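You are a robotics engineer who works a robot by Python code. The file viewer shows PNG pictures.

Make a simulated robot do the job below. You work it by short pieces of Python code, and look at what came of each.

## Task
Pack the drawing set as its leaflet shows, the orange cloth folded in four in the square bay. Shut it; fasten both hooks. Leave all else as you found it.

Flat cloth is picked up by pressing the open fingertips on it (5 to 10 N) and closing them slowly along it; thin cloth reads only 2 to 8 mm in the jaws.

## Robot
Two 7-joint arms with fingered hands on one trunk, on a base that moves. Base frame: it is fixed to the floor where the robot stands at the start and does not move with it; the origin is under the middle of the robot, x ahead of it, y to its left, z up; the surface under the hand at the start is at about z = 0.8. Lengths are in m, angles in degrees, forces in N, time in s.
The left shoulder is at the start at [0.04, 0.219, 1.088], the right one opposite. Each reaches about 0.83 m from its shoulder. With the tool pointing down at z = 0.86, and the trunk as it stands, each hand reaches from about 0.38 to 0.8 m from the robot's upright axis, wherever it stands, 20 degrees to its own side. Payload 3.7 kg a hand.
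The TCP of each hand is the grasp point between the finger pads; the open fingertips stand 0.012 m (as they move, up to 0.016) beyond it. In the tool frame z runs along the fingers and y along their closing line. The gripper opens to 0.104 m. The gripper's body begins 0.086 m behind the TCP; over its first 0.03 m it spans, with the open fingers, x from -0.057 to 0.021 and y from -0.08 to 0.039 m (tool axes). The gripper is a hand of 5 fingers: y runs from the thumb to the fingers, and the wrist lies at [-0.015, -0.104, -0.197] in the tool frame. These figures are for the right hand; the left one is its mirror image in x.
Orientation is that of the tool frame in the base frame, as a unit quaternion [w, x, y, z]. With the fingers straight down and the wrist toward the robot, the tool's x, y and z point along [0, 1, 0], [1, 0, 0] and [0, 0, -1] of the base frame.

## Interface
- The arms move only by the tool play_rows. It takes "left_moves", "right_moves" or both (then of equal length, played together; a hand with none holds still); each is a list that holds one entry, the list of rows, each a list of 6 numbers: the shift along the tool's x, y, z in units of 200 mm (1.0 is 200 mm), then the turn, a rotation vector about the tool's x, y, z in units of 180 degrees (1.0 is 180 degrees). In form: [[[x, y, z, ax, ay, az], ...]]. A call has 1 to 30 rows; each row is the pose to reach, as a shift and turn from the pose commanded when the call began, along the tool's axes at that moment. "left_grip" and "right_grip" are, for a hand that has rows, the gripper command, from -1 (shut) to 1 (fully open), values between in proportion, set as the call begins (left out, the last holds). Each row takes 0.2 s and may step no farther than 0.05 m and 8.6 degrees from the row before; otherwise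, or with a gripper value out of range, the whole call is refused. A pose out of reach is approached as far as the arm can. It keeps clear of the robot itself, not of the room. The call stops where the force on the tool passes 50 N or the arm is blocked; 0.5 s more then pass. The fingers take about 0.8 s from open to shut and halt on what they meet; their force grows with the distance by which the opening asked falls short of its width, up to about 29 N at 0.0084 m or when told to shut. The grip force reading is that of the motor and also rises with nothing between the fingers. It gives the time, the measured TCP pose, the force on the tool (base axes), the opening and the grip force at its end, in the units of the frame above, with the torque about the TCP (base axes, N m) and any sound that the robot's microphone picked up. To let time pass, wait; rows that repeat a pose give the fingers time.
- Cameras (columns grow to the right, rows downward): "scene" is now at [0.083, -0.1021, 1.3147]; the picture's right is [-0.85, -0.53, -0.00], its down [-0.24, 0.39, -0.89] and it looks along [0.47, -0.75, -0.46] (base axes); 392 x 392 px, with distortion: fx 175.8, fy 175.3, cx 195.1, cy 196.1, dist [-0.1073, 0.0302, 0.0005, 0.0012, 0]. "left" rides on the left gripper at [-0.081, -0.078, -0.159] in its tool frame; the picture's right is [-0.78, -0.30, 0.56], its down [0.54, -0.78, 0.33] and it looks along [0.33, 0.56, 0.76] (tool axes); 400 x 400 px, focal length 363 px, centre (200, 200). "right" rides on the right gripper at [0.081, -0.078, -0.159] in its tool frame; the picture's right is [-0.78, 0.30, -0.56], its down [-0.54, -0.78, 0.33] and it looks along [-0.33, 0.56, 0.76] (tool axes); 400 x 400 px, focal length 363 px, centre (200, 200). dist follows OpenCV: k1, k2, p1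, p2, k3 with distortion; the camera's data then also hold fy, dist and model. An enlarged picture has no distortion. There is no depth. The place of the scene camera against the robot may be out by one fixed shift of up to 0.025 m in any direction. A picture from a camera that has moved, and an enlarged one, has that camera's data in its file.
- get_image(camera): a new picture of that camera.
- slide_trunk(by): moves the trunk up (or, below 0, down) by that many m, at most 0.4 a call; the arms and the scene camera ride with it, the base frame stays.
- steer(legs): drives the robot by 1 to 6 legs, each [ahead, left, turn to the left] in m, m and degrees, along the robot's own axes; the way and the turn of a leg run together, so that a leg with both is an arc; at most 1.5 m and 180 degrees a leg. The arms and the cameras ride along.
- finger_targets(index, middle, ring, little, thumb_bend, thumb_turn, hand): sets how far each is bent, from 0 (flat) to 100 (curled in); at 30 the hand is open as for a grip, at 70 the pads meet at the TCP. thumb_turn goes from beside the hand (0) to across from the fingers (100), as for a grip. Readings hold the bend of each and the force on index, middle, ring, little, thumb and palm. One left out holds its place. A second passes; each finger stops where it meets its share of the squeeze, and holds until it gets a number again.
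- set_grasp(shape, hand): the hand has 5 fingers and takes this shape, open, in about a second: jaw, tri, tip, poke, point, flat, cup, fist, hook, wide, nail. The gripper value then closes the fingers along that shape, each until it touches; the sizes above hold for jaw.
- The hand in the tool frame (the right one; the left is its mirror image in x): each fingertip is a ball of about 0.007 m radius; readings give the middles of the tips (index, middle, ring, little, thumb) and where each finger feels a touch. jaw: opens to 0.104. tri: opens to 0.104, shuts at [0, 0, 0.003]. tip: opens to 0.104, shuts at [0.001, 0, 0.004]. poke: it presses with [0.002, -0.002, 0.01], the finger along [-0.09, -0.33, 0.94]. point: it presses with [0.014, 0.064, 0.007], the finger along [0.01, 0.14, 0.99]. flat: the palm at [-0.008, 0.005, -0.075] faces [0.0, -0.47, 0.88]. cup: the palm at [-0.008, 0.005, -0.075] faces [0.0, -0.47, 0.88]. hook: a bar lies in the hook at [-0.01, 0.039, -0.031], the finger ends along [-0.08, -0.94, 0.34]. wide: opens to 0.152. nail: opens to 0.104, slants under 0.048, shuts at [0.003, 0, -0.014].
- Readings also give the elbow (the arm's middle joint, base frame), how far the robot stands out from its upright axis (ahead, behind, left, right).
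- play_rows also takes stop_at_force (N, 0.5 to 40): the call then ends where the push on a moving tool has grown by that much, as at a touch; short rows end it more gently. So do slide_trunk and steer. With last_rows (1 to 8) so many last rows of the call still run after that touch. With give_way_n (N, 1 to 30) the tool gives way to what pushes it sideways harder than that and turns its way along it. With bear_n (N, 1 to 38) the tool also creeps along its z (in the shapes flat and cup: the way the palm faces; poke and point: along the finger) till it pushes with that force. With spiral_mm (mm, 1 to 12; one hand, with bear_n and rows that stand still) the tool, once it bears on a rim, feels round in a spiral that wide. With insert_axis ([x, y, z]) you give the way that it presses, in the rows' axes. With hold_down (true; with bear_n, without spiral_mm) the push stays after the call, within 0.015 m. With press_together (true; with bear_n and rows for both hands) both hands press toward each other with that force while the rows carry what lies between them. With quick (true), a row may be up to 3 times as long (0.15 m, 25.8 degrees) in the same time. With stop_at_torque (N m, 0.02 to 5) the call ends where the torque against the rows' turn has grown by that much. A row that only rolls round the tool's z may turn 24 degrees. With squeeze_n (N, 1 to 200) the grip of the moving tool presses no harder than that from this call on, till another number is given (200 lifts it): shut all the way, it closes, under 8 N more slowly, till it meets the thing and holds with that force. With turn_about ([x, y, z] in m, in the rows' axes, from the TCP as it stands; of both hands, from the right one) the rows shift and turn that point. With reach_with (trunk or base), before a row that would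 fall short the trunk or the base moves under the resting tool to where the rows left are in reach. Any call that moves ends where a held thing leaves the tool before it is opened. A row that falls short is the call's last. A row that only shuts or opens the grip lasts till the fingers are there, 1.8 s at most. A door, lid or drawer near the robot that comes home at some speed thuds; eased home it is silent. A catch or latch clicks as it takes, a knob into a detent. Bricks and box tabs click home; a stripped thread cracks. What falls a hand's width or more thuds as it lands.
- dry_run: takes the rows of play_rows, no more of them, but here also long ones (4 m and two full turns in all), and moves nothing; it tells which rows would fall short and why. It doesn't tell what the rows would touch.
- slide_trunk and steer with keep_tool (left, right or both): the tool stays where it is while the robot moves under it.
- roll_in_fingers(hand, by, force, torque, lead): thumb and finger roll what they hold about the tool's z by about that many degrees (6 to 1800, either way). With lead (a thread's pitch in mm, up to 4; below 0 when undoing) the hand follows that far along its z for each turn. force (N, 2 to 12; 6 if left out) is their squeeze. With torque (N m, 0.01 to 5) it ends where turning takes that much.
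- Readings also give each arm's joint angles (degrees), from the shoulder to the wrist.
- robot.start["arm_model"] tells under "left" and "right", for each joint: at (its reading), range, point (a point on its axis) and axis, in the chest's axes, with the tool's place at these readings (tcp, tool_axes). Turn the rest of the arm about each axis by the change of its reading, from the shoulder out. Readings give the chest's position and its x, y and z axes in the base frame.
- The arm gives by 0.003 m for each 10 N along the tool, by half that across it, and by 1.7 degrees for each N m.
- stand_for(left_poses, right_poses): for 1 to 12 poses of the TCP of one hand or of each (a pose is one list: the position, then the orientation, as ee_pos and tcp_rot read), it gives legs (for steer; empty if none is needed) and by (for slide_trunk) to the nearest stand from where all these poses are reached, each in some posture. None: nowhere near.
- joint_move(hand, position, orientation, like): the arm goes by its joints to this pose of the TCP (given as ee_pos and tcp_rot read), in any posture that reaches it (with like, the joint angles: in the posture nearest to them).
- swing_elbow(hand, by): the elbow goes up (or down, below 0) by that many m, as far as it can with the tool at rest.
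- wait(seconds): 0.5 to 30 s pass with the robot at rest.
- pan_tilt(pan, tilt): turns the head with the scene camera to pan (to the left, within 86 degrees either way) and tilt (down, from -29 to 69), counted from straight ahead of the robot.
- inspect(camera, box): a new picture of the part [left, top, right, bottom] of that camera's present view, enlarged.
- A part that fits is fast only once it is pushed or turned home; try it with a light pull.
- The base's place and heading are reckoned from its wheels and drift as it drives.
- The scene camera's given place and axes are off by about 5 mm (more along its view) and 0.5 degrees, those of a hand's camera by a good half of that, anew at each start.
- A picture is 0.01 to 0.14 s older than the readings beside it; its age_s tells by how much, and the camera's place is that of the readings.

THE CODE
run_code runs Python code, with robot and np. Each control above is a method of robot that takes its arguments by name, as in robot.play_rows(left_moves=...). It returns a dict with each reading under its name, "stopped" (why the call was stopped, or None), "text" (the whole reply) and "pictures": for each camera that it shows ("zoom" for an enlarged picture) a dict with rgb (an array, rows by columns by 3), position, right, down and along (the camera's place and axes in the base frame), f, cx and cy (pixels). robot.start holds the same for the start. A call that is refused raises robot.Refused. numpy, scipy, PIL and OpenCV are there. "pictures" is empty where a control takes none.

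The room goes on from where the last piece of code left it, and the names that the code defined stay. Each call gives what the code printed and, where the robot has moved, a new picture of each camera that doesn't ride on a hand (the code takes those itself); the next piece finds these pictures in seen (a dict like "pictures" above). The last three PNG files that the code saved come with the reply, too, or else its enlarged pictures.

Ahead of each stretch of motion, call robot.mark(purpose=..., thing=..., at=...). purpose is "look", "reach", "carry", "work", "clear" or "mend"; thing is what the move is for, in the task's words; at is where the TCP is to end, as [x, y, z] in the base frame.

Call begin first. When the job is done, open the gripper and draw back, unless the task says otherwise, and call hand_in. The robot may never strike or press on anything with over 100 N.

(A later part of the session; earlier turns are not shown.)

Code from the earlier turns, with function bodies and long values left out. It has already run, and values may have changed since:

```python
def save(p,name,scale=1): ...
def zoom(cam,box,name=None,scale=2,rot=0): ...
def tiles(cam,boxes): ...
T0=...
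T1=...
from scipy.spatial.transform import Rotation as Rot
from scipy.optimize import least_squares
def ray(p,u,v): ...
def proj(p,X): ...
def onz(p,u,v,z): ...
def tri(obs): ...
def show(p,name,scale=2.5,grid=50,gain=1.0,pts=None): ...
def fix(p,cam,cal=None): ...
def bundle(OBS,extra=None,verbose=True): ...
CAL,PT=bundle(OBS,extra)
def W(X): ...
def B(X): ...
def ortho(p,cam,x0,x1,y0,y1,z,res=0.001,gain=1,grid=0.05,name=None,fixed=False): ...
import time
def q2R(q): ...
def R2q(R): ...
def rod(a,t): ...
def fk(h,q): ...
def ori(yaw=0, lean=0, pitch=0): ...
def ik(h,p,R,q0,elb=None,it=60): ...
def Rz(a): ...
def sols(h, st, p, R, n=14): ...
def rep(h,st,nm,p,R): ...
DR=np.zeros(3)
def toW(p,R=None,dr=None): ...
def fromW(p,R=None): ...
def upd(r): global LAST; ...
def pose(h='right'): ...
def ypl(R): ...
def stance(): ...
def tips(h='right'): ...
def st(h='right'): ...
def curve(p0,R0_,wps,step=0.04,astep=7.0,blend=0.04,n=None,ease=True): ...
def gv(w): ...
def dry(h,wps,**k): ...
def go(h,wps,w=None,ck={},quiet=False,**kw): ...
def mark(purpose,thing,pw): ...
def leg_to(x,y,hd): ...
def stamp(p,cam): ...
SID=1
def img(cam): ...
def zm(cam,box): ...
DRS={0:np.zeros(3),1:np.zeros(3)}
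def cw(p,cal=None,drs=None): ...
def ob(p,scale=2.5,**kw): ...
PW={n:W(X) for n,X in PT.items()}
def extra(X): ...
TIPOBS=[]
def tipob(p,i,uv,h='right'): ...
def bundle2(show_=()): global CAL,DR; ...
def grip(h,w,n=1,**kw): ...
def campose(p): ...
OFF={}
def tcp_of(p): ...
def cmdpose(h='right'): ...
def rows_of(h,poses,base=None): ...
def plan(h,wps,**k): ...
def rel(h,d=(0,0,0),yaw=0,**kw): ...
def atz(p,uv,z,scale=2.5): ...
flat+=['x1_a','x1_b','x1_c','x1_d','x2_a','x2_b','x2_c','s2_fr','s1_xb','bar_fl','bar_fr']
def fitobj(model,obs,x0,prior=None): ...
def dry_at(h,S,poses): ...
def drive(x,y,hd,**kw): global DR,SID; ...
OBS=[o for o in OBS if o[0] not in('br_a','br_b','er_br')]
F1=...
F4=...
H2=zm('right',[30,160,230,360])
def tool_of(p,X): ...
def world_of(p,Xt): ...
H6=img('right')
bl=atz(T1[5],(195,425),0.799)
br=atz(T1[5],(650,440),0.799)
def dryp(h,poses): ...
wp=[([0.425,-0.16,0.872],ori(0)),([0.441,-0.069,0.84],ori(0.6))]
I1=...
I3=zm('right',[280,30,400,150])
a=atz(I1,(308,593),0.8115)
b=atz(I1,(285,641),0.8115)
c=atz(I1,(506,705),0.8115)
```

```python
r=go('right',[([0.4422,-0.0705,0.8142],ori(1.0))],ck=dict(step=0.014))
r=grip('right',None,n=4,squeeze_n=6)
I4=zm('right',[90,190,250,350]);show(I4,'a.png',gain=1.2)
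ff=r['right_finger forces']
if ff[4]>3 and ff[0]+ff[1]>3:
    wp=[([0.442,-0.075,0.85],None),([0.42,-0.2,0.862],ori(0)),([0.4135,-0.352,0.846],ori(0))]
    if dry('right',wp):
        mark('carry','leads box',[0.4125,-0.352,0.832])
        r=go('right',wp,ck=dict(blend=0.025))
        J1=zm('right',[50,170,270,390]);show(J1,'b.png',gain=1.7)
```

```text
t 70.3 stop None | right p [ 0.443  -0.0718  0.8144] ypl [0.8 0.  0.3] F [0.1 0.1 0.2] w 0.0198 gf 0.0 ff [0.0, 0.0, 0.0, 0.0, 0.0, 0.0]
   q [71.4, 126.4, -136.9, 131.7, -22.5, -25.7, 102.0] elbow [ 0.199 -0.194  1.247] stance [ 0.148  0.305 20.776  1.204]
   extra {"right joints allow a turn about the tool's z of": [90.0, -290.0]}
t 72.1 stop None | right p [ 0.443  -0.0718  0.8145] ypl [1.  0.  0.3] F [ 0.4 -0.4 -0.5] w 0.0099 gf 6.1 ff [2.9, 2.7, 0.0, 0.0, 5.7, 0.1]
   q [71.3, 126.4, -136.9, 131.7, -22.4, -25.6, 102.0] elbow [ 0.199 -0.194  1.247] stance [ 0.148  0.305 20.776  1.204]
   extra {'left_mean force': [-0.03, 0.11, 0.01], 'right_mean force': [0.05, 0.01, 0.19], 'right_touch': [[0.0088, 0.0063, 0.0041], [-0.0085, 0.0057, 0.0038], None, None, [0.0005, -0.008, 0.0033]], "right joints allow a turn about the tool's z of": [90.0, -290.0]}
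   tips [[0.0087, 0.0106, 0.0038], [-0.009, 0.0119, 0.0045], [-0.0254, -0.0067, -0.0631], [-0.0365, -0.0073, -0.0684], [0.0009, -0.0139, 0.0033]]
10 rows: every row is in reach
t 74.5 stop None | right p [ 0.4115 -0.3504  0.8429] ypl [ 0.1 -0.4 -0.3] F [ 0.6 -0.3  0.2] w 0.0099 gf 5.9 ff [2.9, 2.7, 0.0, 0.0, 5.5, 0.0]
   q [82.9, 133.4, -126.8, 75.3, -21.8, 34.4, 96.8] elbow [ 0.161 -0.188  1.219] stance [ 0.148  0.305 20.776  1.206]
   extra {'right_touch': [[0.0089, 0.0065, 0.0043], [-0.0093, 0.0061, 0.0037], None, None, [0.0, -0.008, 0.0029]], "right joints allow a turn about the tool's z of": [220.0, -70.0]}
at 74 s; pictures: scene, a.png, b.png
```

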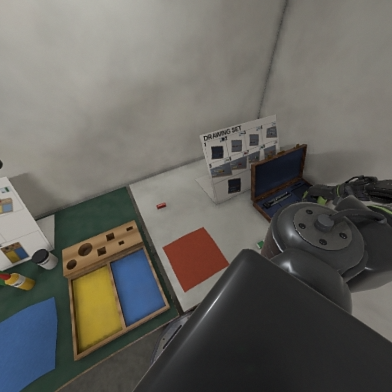

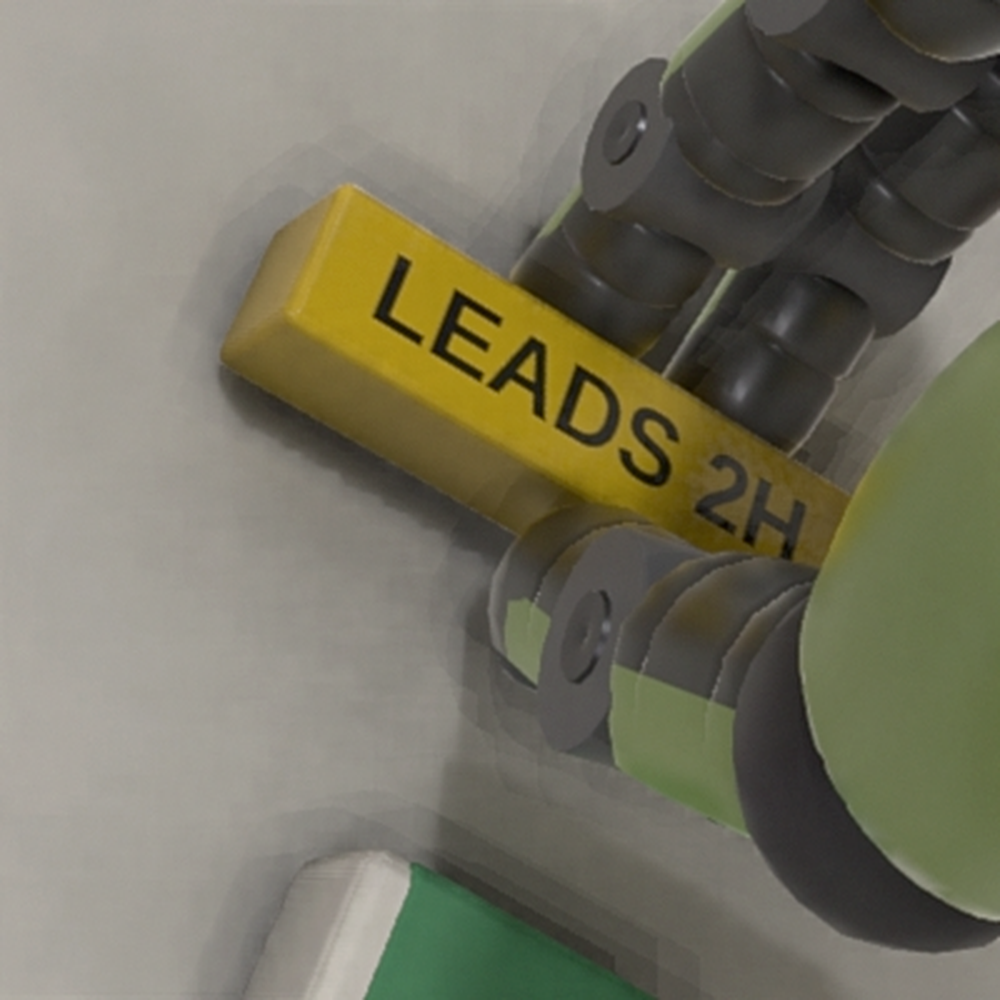

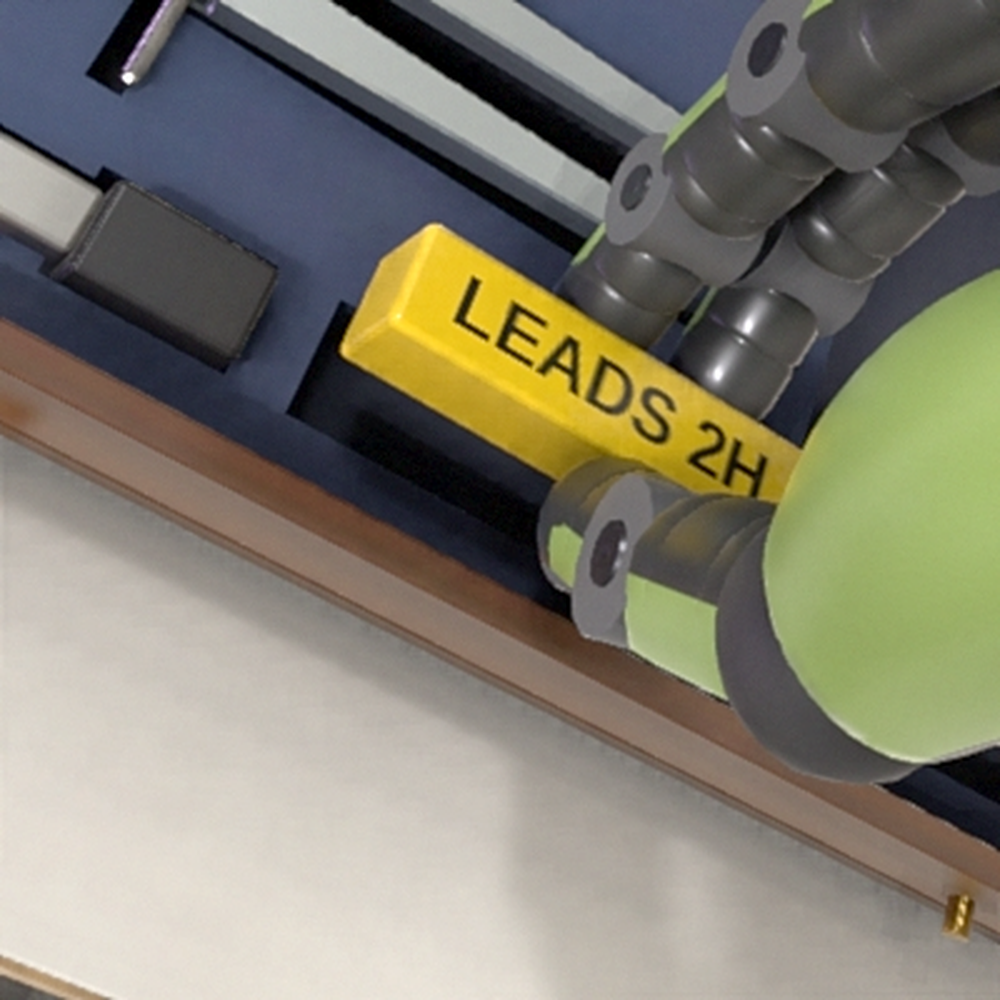

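```python
PCOR={}
def pkey(p): return (p['cam'],)+tuple(np.round(p['position'],4))
def cw(p,cal=None,drs=None,pc=None):
    q=fix(p,p['cam'],cal);dr=(drs or DRS)[p['sid']]
    pos,R=toW(q['position'],np.array([q['right'],q['down'],q['along']]).T,dr)
    c=(pc if pc is not None else PCOR).get(pkey(p))
    if c is not None: pos=pos+c[:3];R=Rot.from_rotvec(c[3:]).as_matrix()@R
    q.update(position=pos,right=R[:,0],down=R[:,1],along=R[:,2]);return q
PSIG=np.r_[[.0009]*3,[np.radians(.15)]*3]
def bundle3(show_=()):
    global CAL,DR
    names=sorted({o[0] for o in OBS if len({pkey(x[2]) for x in OBS if x[0]==o[0]})>1 or o[0] in flat})
    def init(n):
        if n in PW: return PW[n]
        oo=[o for o in OBS if o[0]==n]
        return onz(cw(oo[0][2]),oo[0][3],oo[0][4],0.8128) if n in flat else tri([(cw(o[2]),o[3],o[4]) for o in oo])[0]
    X0=np.array([init(n) for n in names]);idx={n:i for i,n in enumerate(names)};groups={}
    for o in OBS:
        if o[0] in idx: groups.setdefault(id(o[2]),[]).append(o)
    G=[(g[0][2],[idx[o[0]] for o in g],np.array([[o[3],o[4]] for o in g]),[o[0] for o in g]) for g in groups.values()]
    keys=sorted({pkey(g[0]) for g in G});nk=len(keys)
    sig=np.r_[[.004,.004,.007],[np.radians(.4)]*3,[.014]*3,[.0025]*3,[np.radians(.25)]*3,[.0025]*3,[np.radians(.25)]*3]
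    ns=max(DRS);o1=21+3*ns;o2=o1+6*nk
    def unpack(x):
        drs={0:np.zeros(3)};drs.update({i+1:x[21+3*i:24+3*i]*[1,1,57.3] for i in range(ns)})
        return {'scene':x[:9],'left':x[9:15],'right':x[15:21]},drs,dict(zip(keys,x[o1:o2].reshape(-1,6))),x[o2:].reshape(-1,3)
    cache={}
    def res(x,lab=False):
        cal,drs,pc,X=unpack(x);out=[x[:21]/sig]+[(drs[i+1]-drs[i])/[0.005,0.005,0.5] for i in range(ns)]+[(x[o1:o2].reshape(-1,6)/PSIG).ravel()];L=[]
        for gi,(p,ii,uv,nm) in enumerate(G):
            k=(cal[p['cam']].tobytes(),drs[p['sid']].tobytes(),pc[pkey(p)].tobytes())
            if (gi,k) not in cache: cache[(gi,k)]=cw(p,cal,drs,pc)
            q=cache[(gi,k)];e=(proj(q,X[ii])-uv)/(0.4+q['f']*0.0004)
            out.append(e.ravel())
            if lab: L+=[(round(float(np.linalg.norm(a)),1),n,p['cam'],p['sid']) for a,n in zip(e,nm)]
        for p,Xt,uv in TIPOBS: out.append((proj(fix(p,p['cam'],cal),Xt)-uv)/(p['f']*0.005))
        out.append(extra({n:X[i] for n,i in idx.items()}))
        return L if lab else np.concatenate(out)
    x0=np.r_[CAL['scene'],CAL['left'],CAL['right'],np.concatenate([DRS[i+1]/[1,1,57.3] for i in range(ns)]),np.concatenate([PCOR.get(k,np.zeros(6)) for k in keys]),X0.ravel()]
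    sol=least_squares(res,x0,loss='soft_l1',x_scale=0.001,max_nfev=8)
    CAL,drs,pc,X=unpack(sol.x);DRS.update(drs);DR=DRS[SID].copy();PCOR.update(pc)
    PW.update({n:X[i] for n,i in idx.items()})
    print('rms %.2f'%np.sqrt(np.mean(sol.fun**2)),'worst',sorted(res(sol.x,True))[::-1][:5])
    for k,v in CAL.items(): print(k,v[:3],np.degrees(v[3:6]),v[6:])
    print('DR',DR)
    for n in show_: print(n,PW[n],end=' | ')
    print()
ob(F1,s2_fl=(10,330),s2_bl=(160,126),x2_a=(700,334),x1_c=(711,307),x1_d=(739,324),x3_a=(558,632),x3_b=(591,650),x3_c=(505,746),x3_d=(542,767),bar_m=(526,851),bar_br=(705,939),ld_bl=(769,965))
ob(H2,bar_bl=(145,208),bar_fl=(89,291),s2_fl=(359,98),pin1=(480,730))
ob(J1,x3_c=(84,72),x3_d=(124,95),bar_m=(103,165),ld_bl=(343,300),ld_fl=(287,411),bar_fr=(224,372),pin2=(957,931))
ob(F4,bar_fr=(312,928),bar_br=(336,861),ld_bl=(369,876),ld_fl=(345,943),bay_fl=(593,953),pin1=(47,926),s1_fl=(149,369),s1_nfl=(110,298),case_bl=(159,153),x3_c=(241,769))
ob(H6,pts_bl=(721,874),pts_fl=(711,929),pts_br=(808,927),pts_fr=(804,983),er_bl=(823,924),bay_fl=(692,839),bar_fl=(97,591),s2_fl=(222,499),s1_fl=(319,335),pin1=(273,783),case_bl=(319,149))
flat+=[n for n in ['x3_a','x3_b','x3_c','x3_d','bar_m','ld_fl','ld_fr','pts_fl','pts_br','pts_fr','er_bl','s1_nbl','s1_nfl'] if n not in flat]
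t0=time.time();bundle3(['cl_br','bar_bl','bar_fl','ld_bl','ld_fl','ld_br','ld_fr','pts_bl','pts_fl','pts_br','pts_fr','er_bl','sd_bl','sd_fl','bay_bl','bay_fl','bay_br','pin1','pin2','case_bl']);print(time.time()-t0)
def tcp_of(p):
    c,Rc=campose(p);Rt=Rc@OFF[p['cam']][1].T;U,_,Vt=np.linalg.svd(Rt);Rt=U@Vt
    tp,tR=toW(c-Rt@OFF[p['cam']][0],Rt,DRS[p['sid']]);k=PCOR.get(pkey(p))
    if k is not None:
        cp=toW(c,None,DRS[p['sid']]);M=Rot.from_rotvec(k[3:]).as_matrix();tp=cp+k[:3]+M@(tp-cp);tR=M@tR
    return tp,tR
ptsT=[tool_of(I4,atz(I4,uv,z)) for uv,z in [((346,183),0.8115),((289,320),0.8115),((219,358),0.7995),((851,494),0.8115)]];print(np.array(ptsT))
for Xt,uv in zip(ptsT,[(433,222),(393,322),(339,350),(802,449)]):
    Xw=world_of(J1,Xt);print(Xw,atz(J1,uv,Xw[2]))
print(tcp_of(J1)[0],pose()[0],cmdpose()[0])
```

```text
rms 0.84 worst [(7.1, 'bar_fl', 'right', 2), (5.4, 's2_fl', 'right', 2), (4.8, 'pin1', 'right', 2), (4.1, 'x3_b', 'right', 2), (4.1, 'x3_a', 'right', 2)]
scene [-0.0015  0.0015  0.0006] [-0.3229 -0.5563 -0.1598] [0.0019 0.0094 0.0128]
left [ 0.0004 -0.0021  0.0073] [0.1451 0.0008 0.0542] []
right [-0.0002  0.0027 -0.0013] [-0.2044 -0.0791  0.051 ] []
DR [-0.0011  0.0009 -0.0994]
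cl_br [0.5666 0.0689 0.8   ] | bar_bl [ 0.4143 -0.1942  0.8128] | bar_fl [ 0.4032 -0.1945  0.8128] | ld_bl [ 0.4165 -0.3157  0.8128] | ld_fl [ 0.4008 -0.3163  0.8127] | ld_br [ 0.4162 -0.3871  0.8129] | ld_fr [ 0.3986 -0.3848  0.8158] | pts_bl [ 0.4163 -0.4005  0.8129] | pts_fl [ 0.4008 -0.4009  0.8125] | pts_br [ 0.4152 -0.4407  0.8147] | pts_fr [ 0.4009 -0.4446  0.8112] | er_bl [ 0.4208 -0.4522  0.8104] | sd_bl [ 0.5449 -0.4067  0.8127] | sd_fl [ 0.5299 -0.4065  0.8128] | bay_bl [ 0.5251 -0.3868  0.8128] | bay_fl [ 0.4229 -0.387   0.8128] | bay_br [ 0.5248 -0.4993  0.8129] | pin1 [ 0.3823 -0.2538  0.8103] | pin2 [ 0.384  -0.4379  0.8069] | case_bl [ 0.556  -0.1785  0.8215] | 
4.01339864730835
[[ 0.0355  0.0061  0.0008]
 [ 0.035  -0.007   0.0008]
 [ 0.0356 -0.0076  0.0128]
 [-0.0198  0.0065  0.001 ]]
[ 0.4179 -0.3149  0.8404] [ 0.4181 -0.3148  0.8404]
[ 0.4048 -0.3155  0.8405] [ 0.4051 -0.3155  0.8405]
[ 0.4041 -0.3148  0.8285] [ 0.4041 -0.3145  0.8285]
[ 0.4184 -0.3702  0.8398] [ 0.4186 -0.3704  0.8398]
[ 0.4119 -0.3504  0.841 ] [ 0.4109 -0.35    0.8429] [ 0.4126 -0.3516  0.8443]
at 74 s; pictures: scene
```

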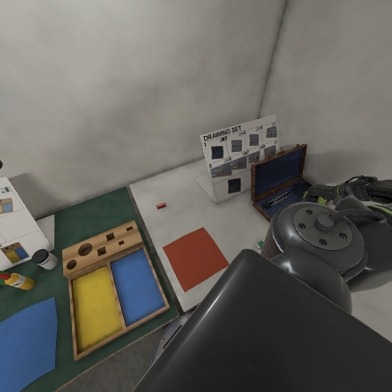

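```python
_ls=least_squares
def least_squares(f,x0,**k):
    if 'max_nfev' in k: k.update(max_nfev=40,x_scale='jac')
    return _ls(f,x0,**k)
t0=time.time();bundle3(['cl_br','bar_bl','bar_fl','ld_bl','ld_fl','ld_br','ld_fr','pts_bl','pts_fl','pts_br','pts_fr','er_bl','sd_bl','sd_fl','bay_bl','bay_fl','bay_br','pin1','pin2','case_bl']);print(time.time()-t0)
for k,v in PCOR.items(): print(k[0],toW(np.array(k[1:])).round(2),(v[:3]*1000).round(1),np.degrees(v[3:]).round(2))
ptsT=[tool_of(I4,atz(I4,uv,z)) for uv,z in [((346,183),0.8115),((289,320),0.8115),((219,358),0.7995),((851,494),0.8115)]];print(np.array(ptsT))
for Xt,uv in zip(ptsT,[(433,222),(393,322),(339,350),(802,449)]):
    Xw=world_of(J1,Xt);print(Xw,atz(J1,uv,Xw[2]))
print(tcp_of(J1)[0],pose()[0],cmdpose()[0])
```

```text
rms 0.47 worst [(2.8, 'pts_fr', 'right', 2), (2.1, 'pt_b', 'scene', 0), (2.0, 'bay_br', 'scene', 1), (1.9, 'sd_bl', 'scene', 0), (1.8, 'pts_bl', 'right', 2)]
scene [-0.0014  0.0004 -0.0022] [-0.188  -0.5637 -0.2128] [0.0011 0.0104 0.011 ]
left [-0.0006 -0.0007  0.0053] [ 0.1329 -0.0591 -0.0195] []
right [-0.0002  0.003  -0.0029] [-0.1054  0.046  -0.0065] []
DR [-0.0011  0.0031 -0.2263]
cl_br [0.5659 0.07   0.8007] | bar_bl [ 0.4131 -0.1932  0.8141] | bar_fl [ 0.4019 -0.1932  0.8143] | ld_bl [ 0.4153 -0.3145  0.8142] | ld_fl [ 0.3993 -0.3146  0.8142] | ld_br [ 0.4154 -0.3865  0.8142] | ld_fr [ 0.3994 -0.3866  0.8143] | pts_bl [ 0.4156 -0.3999  0.8141] | pts_fl [ 0.3993 -0.3993  0.8142] | pts_br [ 0.4154 -0.4421  0.8143] | pts_fr [ 0.3989 -0.4419  0.8144] | er_bl [ 0.4186 -0.449   0.8142] | sd_bl [ 0.5441 -0.406   0.8141] | sd_fl [ 0.5291 -0.4057  0.8142] | bay_bl [ 0.5244 -0.3861  0.8142] | bay_fl [ 0.4218 -0.3862  0.8142] | bay_br [ 0.5243 -0.499   0.8142] | pin1 [ 0.3809 -0.2523  0.8127] | pin2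 [ 0.3813 -0.4335  0.812 ] | case_bl [ 0.5549 -0.1775  0.823 ] | 
12.162710189819336
left [0.36 0.02 1.33] [ 0.2  0.2 -0.2] [ 0.02 -0.05 -0.01]
right [ 0.33 -0.27  1.  ] [ 0.7 -0.1 -0.1] [-0.04 -0.03  0.02]
right [ 0.33 -0.18  1.01] [ 0.  -0.7 -0.4] [-0.06  0.01  0.03]
right [ 0.33 -0.18  1.03] [0.2 0.9 0.9] [ 0.01 -0.02 -0.03]
right [ 0.38 -0.22  1.01] [-0.4  0.7 -0.5] [ 0.07  0.02 -0.07]
right [ 0.38 -0.23  1.37] [-0.2 -0.1 -0.2] [ 0.08  0.05 -0.03]
right [ 0.38 -0.21  1.03] [-0.6 -0.1 -0. ] [-0.04  0.09  0.08]
right [ 0.44 -0.22  1.01] [ 0.2 -0.5  0.3] [-0.03 -0.05 -0.01]
right [0.53 0.2  1.03] [-0.1  0.3  0.4] [0.01 0.02 0.01]
right [0.63 0.25 1.05] [-0.1 -0.2 -0.2] [-0.04  0.01  0.01]
right [0.83 0.17 1.01] [ 0.2 -0.2  0.1] [-0.03 -0.03  0.01]
scene [ 0.11 -0.06  1.31] [ 0.1 -0.   0.1] [-0.02 -0.05  0.02]
scene [0.12 0.01 1.28] [-0.1 -0.1 -0.1] [0.01 0.03 0.04]
scene [0.16 0.08 1.39] [-0.1  0.2  0.1] [-0.01  0.02 -0.  ]
scene [0.17 0.08 1.4 ] [ 0.1  0.  -0. ] [0.01 0.03 0.  ]
[[ 0.0352  0.0061  0.0008]
 [ 0.0347 -0.0071  0.0008]
 [ 0.0353 -0.0078  0.0128]
 [-0.0206  0.0066  0.001 ]]
[ 0.4171 -0.3137  0.8408] [ 0.4173 -0.3136  0.8408]
[ 0.4039 -0.3142  0.8408] [ 0.4041 -0.3143  0.8408]
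[ 0.4032 -0.3135  0.8289] [ 0.4032 -0.3133  0.8289]
[ 0.4175 -0.3695  0.8402] [ 0.4178 -0.3697  0.8402]
[ 0.411  -0.3489  0.8414] [ 0.41   -0.3487  0.8429] [ 0.4117 -0.3503  0.8443]
at 74 s; pictures: scene
```

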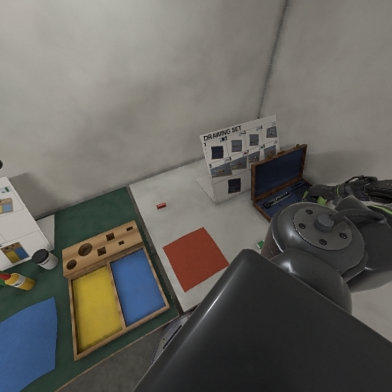

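```python
ZT=0.8002;ZF=0.8142
LT=[tool_of(I4,atz(I4,uv,z)) for uv,z in [((346,183),0.8128),((289,320),0.8128),((219,358),0.8005),((851,494),0.8128)]];print(np.array(LT))
def pnp(p,**obs):
    k=pkey(p)
    def res(c):
        q=cw(p,pc={k:c});return np.r_[c/PSIG/1.3,np.concatenate([(proj(q,PW[n])-np.array(uv)/2.5)/(0.4+q['f']*0.0005) for n,uv in obs.items()])]
    s=_ls(res,np.zeros(6),x_scale=0.001);PCOR[k]=s.x;print('pnp',(s.x[:3]*1000).round(1),np.degrees(s.x[3:]).round(2),'rms %.2f'%np.sqrt(np.mean(s.fun[6:]**2)))
goal=tcp_of(J1)[0][:2]+[-0.003,-0.0024]
p,R=cmdpose()
r=go('right',[(np.r_[goal+[0.0004,-0.0004],0.8338],ori(-0.2))],ck=dict(n=4),stop_at_force=2)
J2=zm('right',[50,170,270,390]);show(J2,'b.png',gain=1.7)
```

```text
[[ 0.0356  0.0054 -0.0005]
 [ 0.0351 -0.0078 -0.0005]
 [ 0.0356 -0.0082  0.0118]
 [-0.0198  0.0059 -0.0003]]
t 76.2 stop stopped in row 4 (right hand): the force on the tool changed by as much as was asked; the commanded pose now lies on the row's line, as far along as the tool got | right p [ 0.4082 -0.3513  0.8349] ypl [-0.2 -0.1  0.1] F [1.4 0.8 1.4] w 0.0084 gf 6.0 ff [3.6, 3.1, 0.0, 0.1, 8.8, 0.0]
   q [85.1, 133.5, -128.4, 73.8, -21.7, 34.5, 95.4] elbow [ 0.159 -0.18   1.213] stance [ 0.149  0.307 20.624  1.206]
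   extra {'right_touch': [[0.0087, 0.0056, 0.0041], [-0.0086, 0.0074, 0.0041], None, None, [-0.0001, -0.0098, 0.0051]], "right joints allow a turn about the tool's z of": [220.0, -70.0], 'stopped in row 4 (right hand)': "the force on the tool changed by as much as was asked; the commanded pose now lies on the row's line, as far along as the tool got"}
at 76 s; pictures: scene, b.png
```

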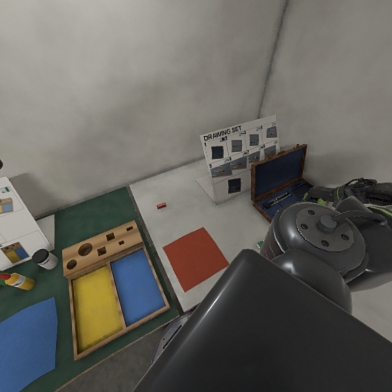

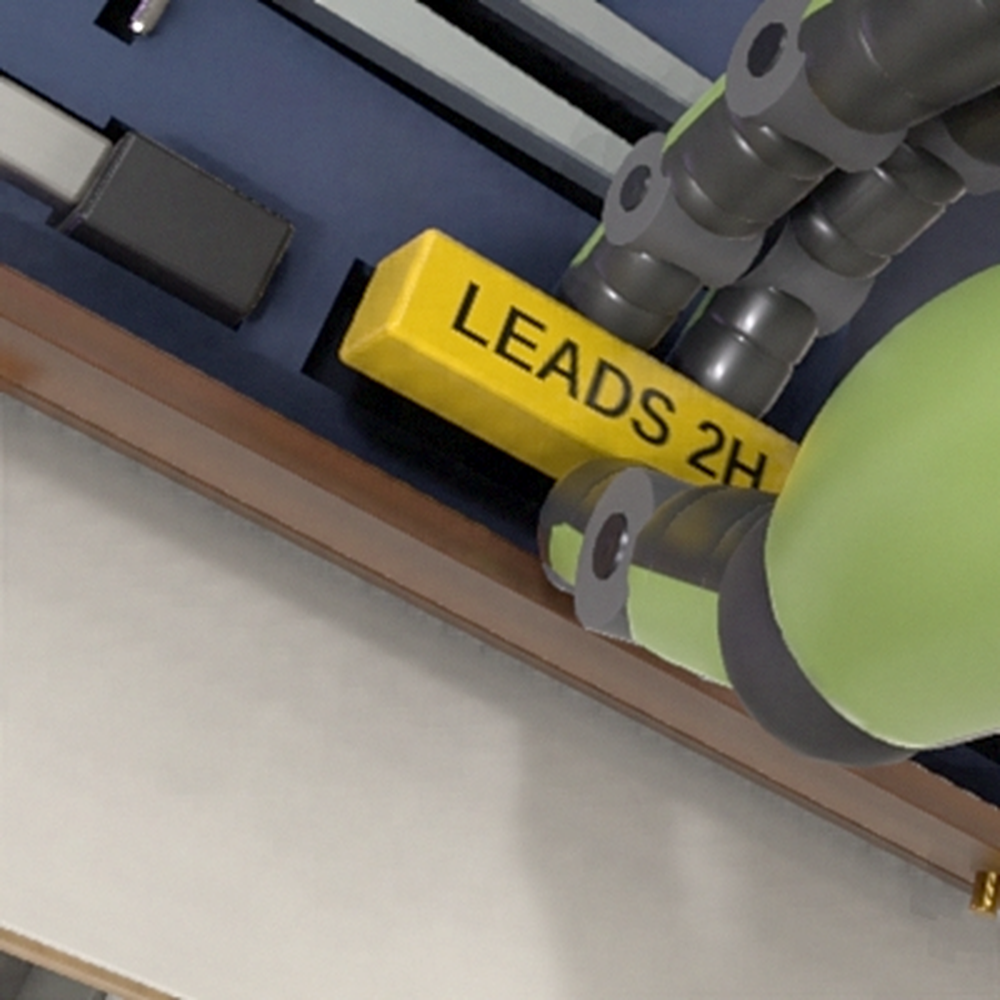

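```python
pnp(J2,x3_c=(94,22),x3_d=(132,46),bar_m=(111,118),ld_bl=(358,257),ld_fl=(301,371),bar_fr=(237,330),pin2=(984,904))
for Xt,uv in zip(LT,[(430,228),(388,329),(338,355),(797,444)]):
    Xw=world_of(J2,Xt);print(Xw,atz(J2,uv,Xw[2]))
print(tcp_of(J2)[0],pose()[0],cmdpose()[0],PW['ld_bl'],PW['ld_fl'])
```

```text
pnp [ 0.7  0.4 -0.2] [-0.03 -0.01 -0.  ] rms 0.56
[ 0.4138 -0.3157  0.8347] [ 0.4131 -0.3156  0.8347]
[ 0.4007 -0.3162  0.8347] [ 0.3999 -0.3161  0.8347]
[ 0.4002 -0.3157  0.8224] [ 0.3996 -0.3156  0.8224]
[ 0.414  -0.3711  0.8343] [ 0.4145 -0.3704  0.8343]
[ 0.4083 -0.3513  0.8342] [ 0.4082 -0.3513  0.8349] [ 0.4086 -0.3517  0.8346] [ 0.4153 -0.3145  0.8142] [ 0.3993 -0.3146  0.8142]
at 76 s; pictures: scene
```

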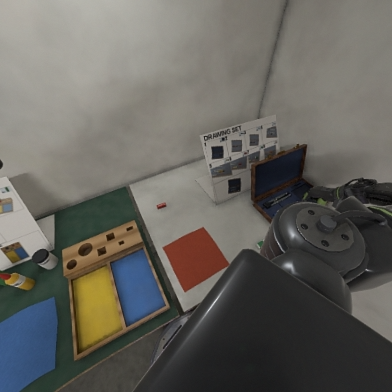

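```python
r=rel('right',[-0.0002,0,0.0002],yaw=-1.2,ck=dict(n=1),quiet=True)
mark('clear','leads box',[0.41,-0.35,0.875])
b=cmdpose()
r=upd(robot.play_rows(right_moves=[rows_of('right',[(b[0]+[0,0,z],b[1]) for z in (0.0,0.0,0.002,0.010,0.025,0.036,0.040)],b)],right_grip=gv(0.018)));st()
J3=img('right');show(J3,'a.png',gain=1.7)
```

```text
t 79.2 stop None | right p [ 0.4091 -0.3503  0.8739] ypl [-1.1 -0.2 -0. ] F [-0.5 -0.2  0.6] w 0.018 gf 0.1 ff [0.0, 0.0, 0.1, 0.1, 0.0, 0.0]
   q [76.9, 135.1, -122.0, 78.1, -20.2, 34.8, 98.5] elbow [ 0.154 -0.176  1.246] stance [ 0.148  0.307 20.624  1.206]
   extra {"right joints allow a turn about the tool's z of": [230.0, -360.0]}
at 79 s; pictures: scene, a.png
```

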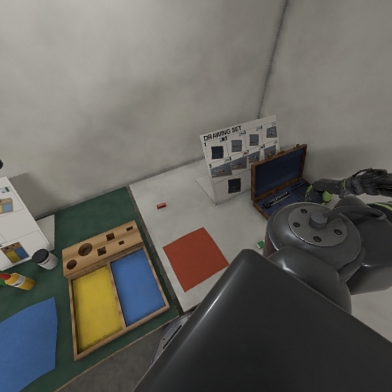

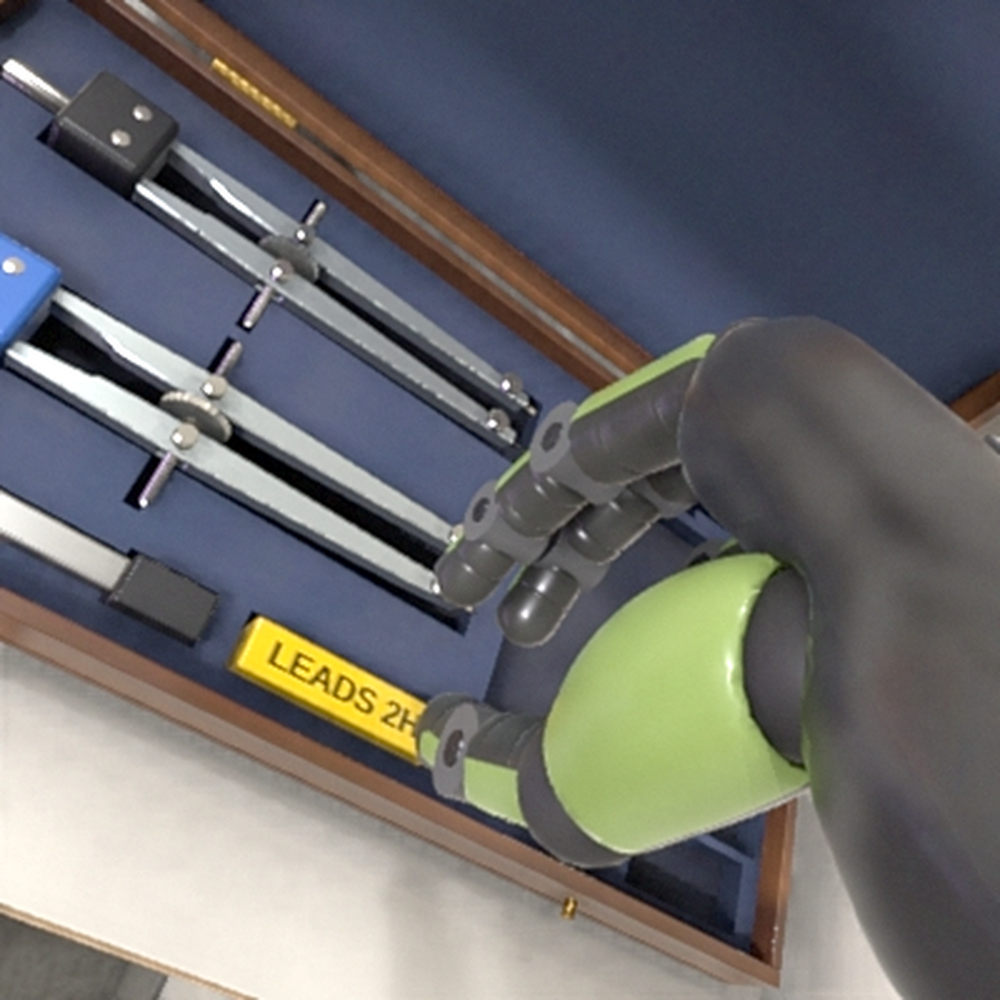

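```python
J4=zm('right',[30,200,190,360]);show(J4,'a.png',gain=1.5)
J5=zm('right',[200,280,320,400]);show(J5,'b.png',gain=2.2)
```

```text
at 79 s; pictures: a.png, b.png
```

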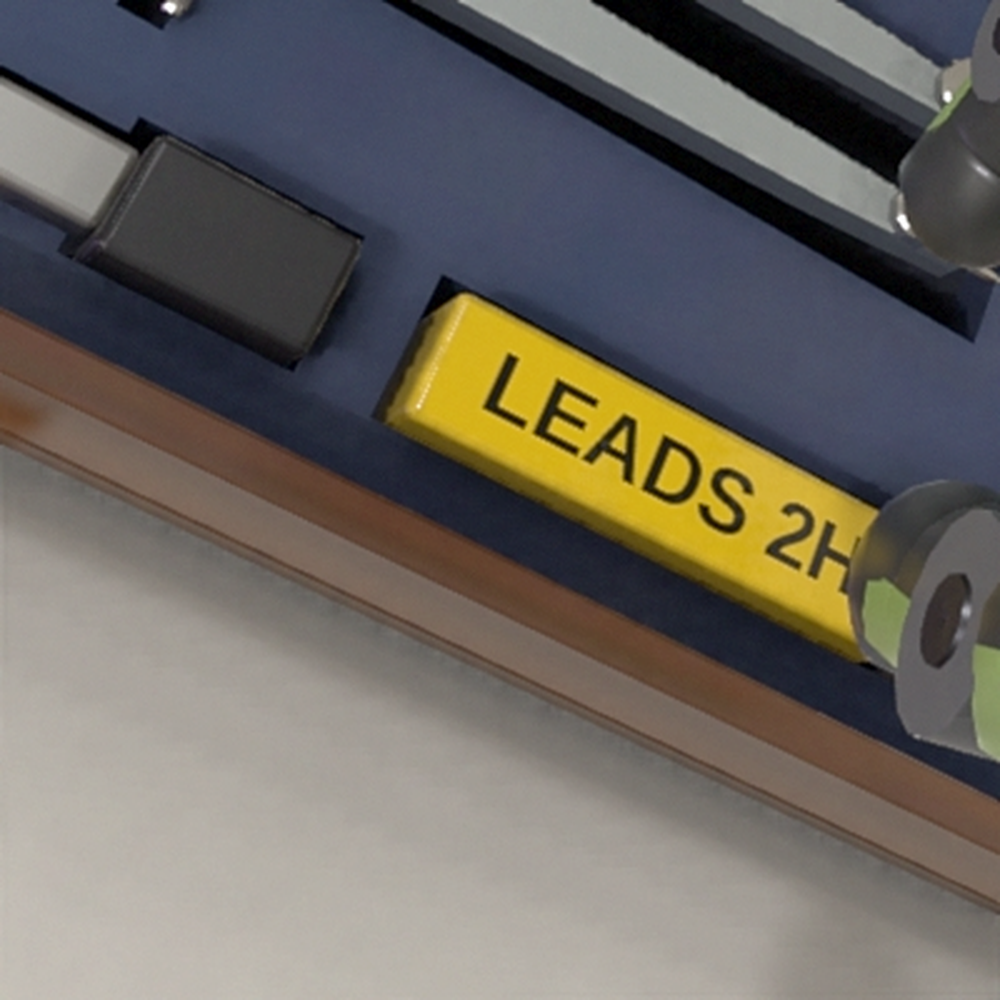

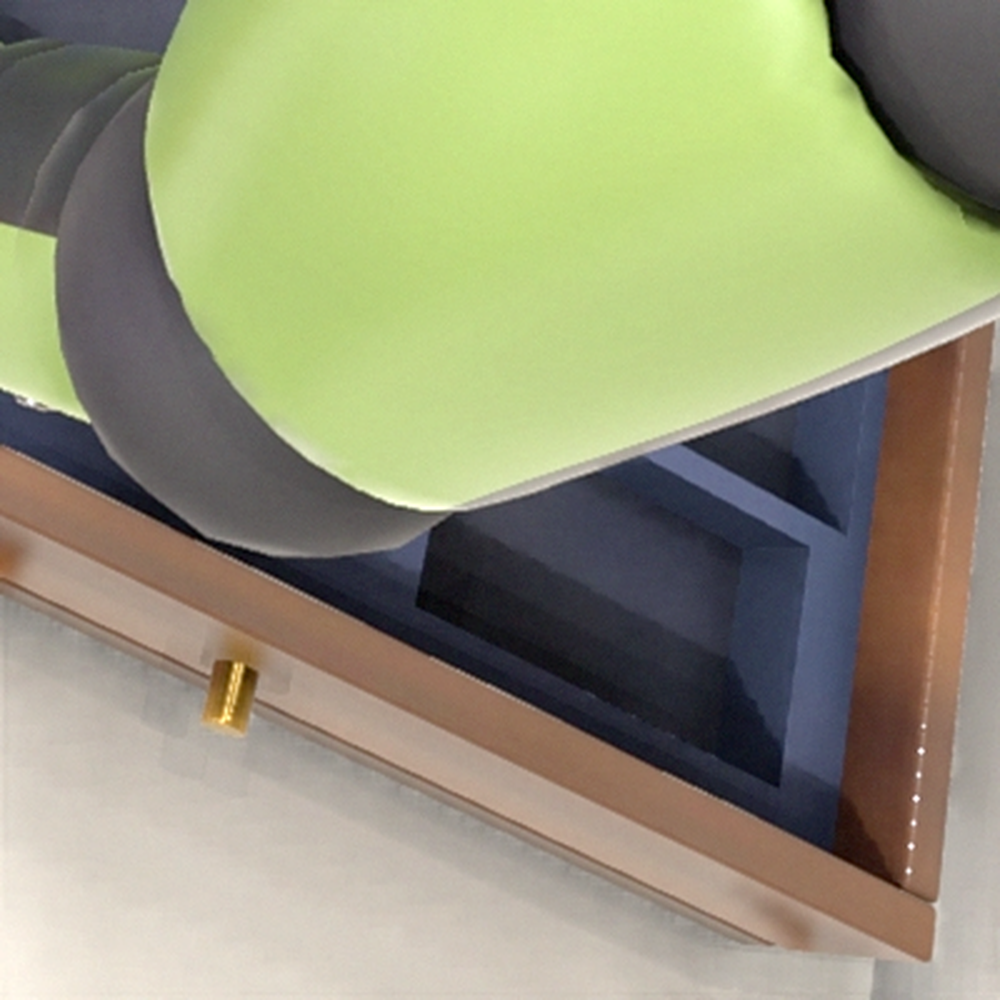

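```python
ob(J4,ld_bl=(443,275),ld_fl=(371,416),bar_m=(139,117),bar_fr=(293,371),x3_d=(160,29),s2_fr=(974,343))
ob(J5,er_fl=(415,605),er_fr=(780,787),er_br=(809,546),bay_fr=(846,534),pin2=(224,728),case_fr=(935,905))
OBS=[o for o in OBS if not(o[0]=='case_fr' and o[1]=='scene')]
flat+=['er_fl','er_fr','bay_fr']
bundle3(['er_bl','er_fl','er_br','er_fr','bay_fr','pts_bl','pts_fl','pts_br','pts_fr','pt_a','pt_b','pt_d','pt_e','pin2'])
print(atz(J5,(903,888),0.823),atz(J5,(935,905),0.823),atz(J5,(933,960),0.823))
c=(PW['pt_a']+PW['pt_b']+PW['pt_d']+PW['pt_e'])/4;print(c)
wp=[([0.43,-0.25,0.875],ori(0)),([0.50,-0.09,0.87],ori(0)),([0.62,0.09,0.865],ori(-3)),([c[0]+0.001,c[1],0.84],ori(-4.8))]
if dry('right',wp):
    mark('reach','points box',[c[0],c[1],0.815])
    r=go('right',wp,w=0.024)
    K1=zm('right',[70,180,270,380]);show(K1,'a.png',gain=1.1)
```

```text
rms 0.47 worst [(2.8, 'pts_fr', 'right', 2), (2.1, 'pt_b', 'scene', 0), (2.0, 'bay_br', 'scene', 1), (1.9, 'sd_bl', 'scene', 0), (1.9, 'lid_tl', 'scene', 0)]
scene [-0.0014  0.0004 -0.0021] [-0.1929 -0.556  -0.2099] [0.0012 0.0105 0.011 ]
left [-0.0007 -0.0008  0.0053] [ 0.1383 -0.0568 -0.0124] []
right [-0.0003  0.003  -0.0028] [-0.111   0.0549  0.0052] []
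DR [-0.001   0.0031 -0.2279]
er_bl [ 0.4186 -0.449   0.8142] | er_fl [ 0.3967 -0.4487  0.8142] | er_br [ 0.4192 -0.4947  0.8142] | er_fr [ 0.397  -0.4951  0.8142] | bay_fr [ 0.4222 -0.4994  0.8142] | pts_bl [ 0.4156 -0.3999  0.8141] | pts_fl [ 0.3993 -0.3992  0.8142] | pts_br [ 0.4154 -0.4421  0.8143] | pts_fr [ 0.3989 -0.4419  0.8144] | pt_a [0.7518 0.1981 0.8135] | pt_b [0.7486 0.1589 0.8137] | pt_d [0.7391 0.199  0.8006] | pt_e [0.7358 0.1598 0.8007] | pin2 [ 0.3806 -0.4323  0.8133] | 
[ 0.3911 -0.5029  0.823 ] [ 0.3911 -0.5072  0.823 ] [ 0.3865 -0.5077  0.823 ]
[0.7438 0.1789 0.8071]
18 rows: every row is in reach
t 83.9 stop None | right p [0.7432 0.1774 0.8377] ypl [-5.   0.  -0.4] F [0.  0.4 0.3] w 0.0225 gf 0.1 ff [0.1, 0.0, 0.0, 0.0, 0.0, 0.1]
   q [49.8, 58.5, -69.6, 102.9, 30.5, -69.3, 78.2] elbow [ 0.49  -0.077  1.095] stance [ 0.149  0.307 20.622  1.205]
   extra {"right joints allow a turn about the tool's z of": [130.0, -200.0]}
at 84 s; pictures: scene, a.png
```

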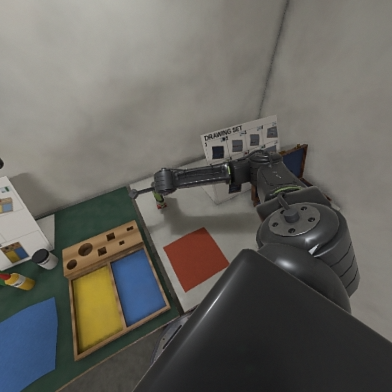

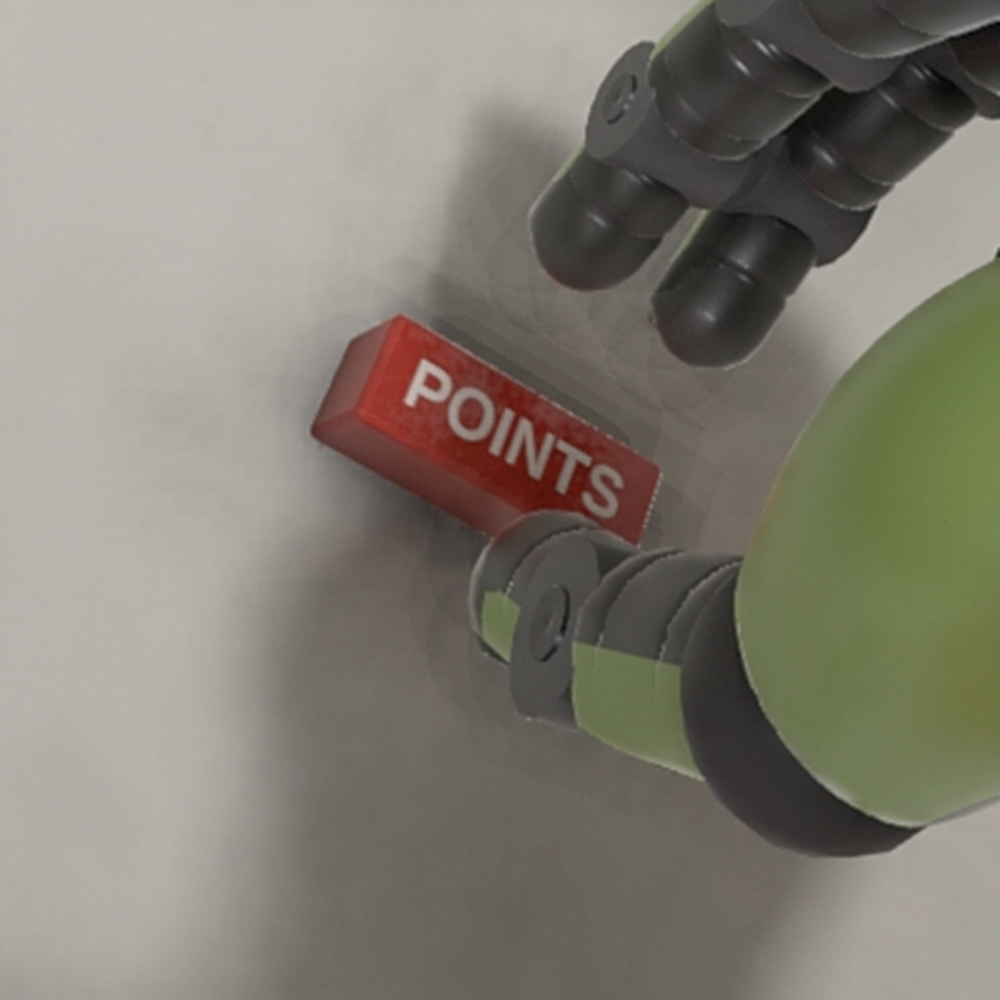

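```python
a=atz(K1,(400,314),0.8136);b=atz(K1,(662,470),0.8136);c=atz(K1,(357,408),0.8136);print(a,b,c)
ctr=(b+c)/2;yw=np.degrees(np.arctan2(-(a-b)[0],(a-b)[1]));print(ctr,yw,tcp_of(K1)[0],cmdpose()[0])
r=go('right',[([ctr[0]+0.0015,ctr[1],0.8153],ori(yw))],ck=dict(step=0.014))
r=grip('right',None,n=4,squeeze_n=6)
K2=zm('right',[90,190,250,350]);show(K2,'a.png',gain=1.2)
ff=r['right_finger forces']
if ff[4]>3 and ff[0]+ff[1]>3:
    wp=[([0.738,0.172,0.852],None),([0.60,0.07,0.865],ori(0)),([0.485,-0.11,0.868],ori(0)),([0.425,-0.33,0.862],ori(0)),([0.409,-0.4207,0.845],ori(0))]
    if dry('right',wp):
        mark('carry','points box',[0.409,-0.4207,0.834])
        r=go('right',wp,ck=dict(blend=0.025))
        K3=zm('right',[50,170,270,390]);show(K3,'b.png',gain=1.7)
```

```text
[0.7499 0.1972 0.8136] [0.7467 0.1583 0.8136] [0.7374 0.1984 0.8136]
[0.742  0.1784 0.8136] -4.684897186938164 [0.7419 0.1772 0.8359] [0.7449 0.1785 0.8383]
t 85.2 stop None | right p [0.7428 0.1779 0.8146] ypl [-5.   0.  -0.4] F [-0.2  0.   0. ] w 0.0225 gf 0.1 ff [0.0, 0.1, 0.0, 0.0, 0.0, 0.1]
   q [47.6, 57.2, -70.2, 100.6, 28.2, -67.0, 79.3] elbow [ 0.49  -0.073  1.085] stance [ 0.149  0.307 20.622  1.205]
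   extra {"right joints allow a turn about the tool's z of": [150.0, -50.0]}
t 86.9 stop None | right p [0.7431 0.178  0.8142] ypl [-5.   0.  -0.4] F [-0.2  0.5  1.4] w 0.008 gf 6.3 ff [3.8, 2.4, 0.0, 0.1, 6.2, 0.0]
   q [47.6, 57.2, -70.2, 100.5, 28.1, -67.0, 79.3] elbow [ 0.49  -0.073  1.085] stance [ 0.149  0.307 20.622  1.205]
   extra {'left_mean force': [0.0, -0.02, -0.02], 'right_mean force': [0.16, 0.02, 0.26], 'right_touch': [[0.007, 0.005, 0.0045], [-0.011, 0.0061, 0.0045], None, None, [0.0003, -0.0086, 0.0032]], "right joints allow a turn about the tool's z of": [150.0, -50.0]}
   tips [[0.0092, 0.0097, 0.0055], [-0.0095, 0.0116, 0.0048], [-0.0256, -0.0064, -0.063], [-0.0362, -0.0073, -0.068], [-0.0005, -0.0136, 0.0027]]
21 rows: every row is in reach
t 92.2 stop None | right p [ 0.4095 -0.4216  0.8439] ypl [ 0. -0. -0.] F [-0.1 -0.8 -0.3] w 0.0081 gf 5.8 ff [3.9, 2.8, 0.0, 0.0, 6.7, 0.1]
   q [95.4, 125.7, -131.2, 47.4, -22.3, 51.3, 92.5] elbow [ 0.198 -0.196  1.176] stance [ 0.149  0.307 20.622  1.205]
   extra {'right_touch': [[0.0086, 0.0053, 0.0041], [-0.0094, 0.0067, 0.0045], None, None, [0.0005, -0.0086, 0.0036]], "right joints allow a turn about the tool's z of": [90.0, -20.0]}
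at 92 s; pictures: scene, a.png, b.png
```

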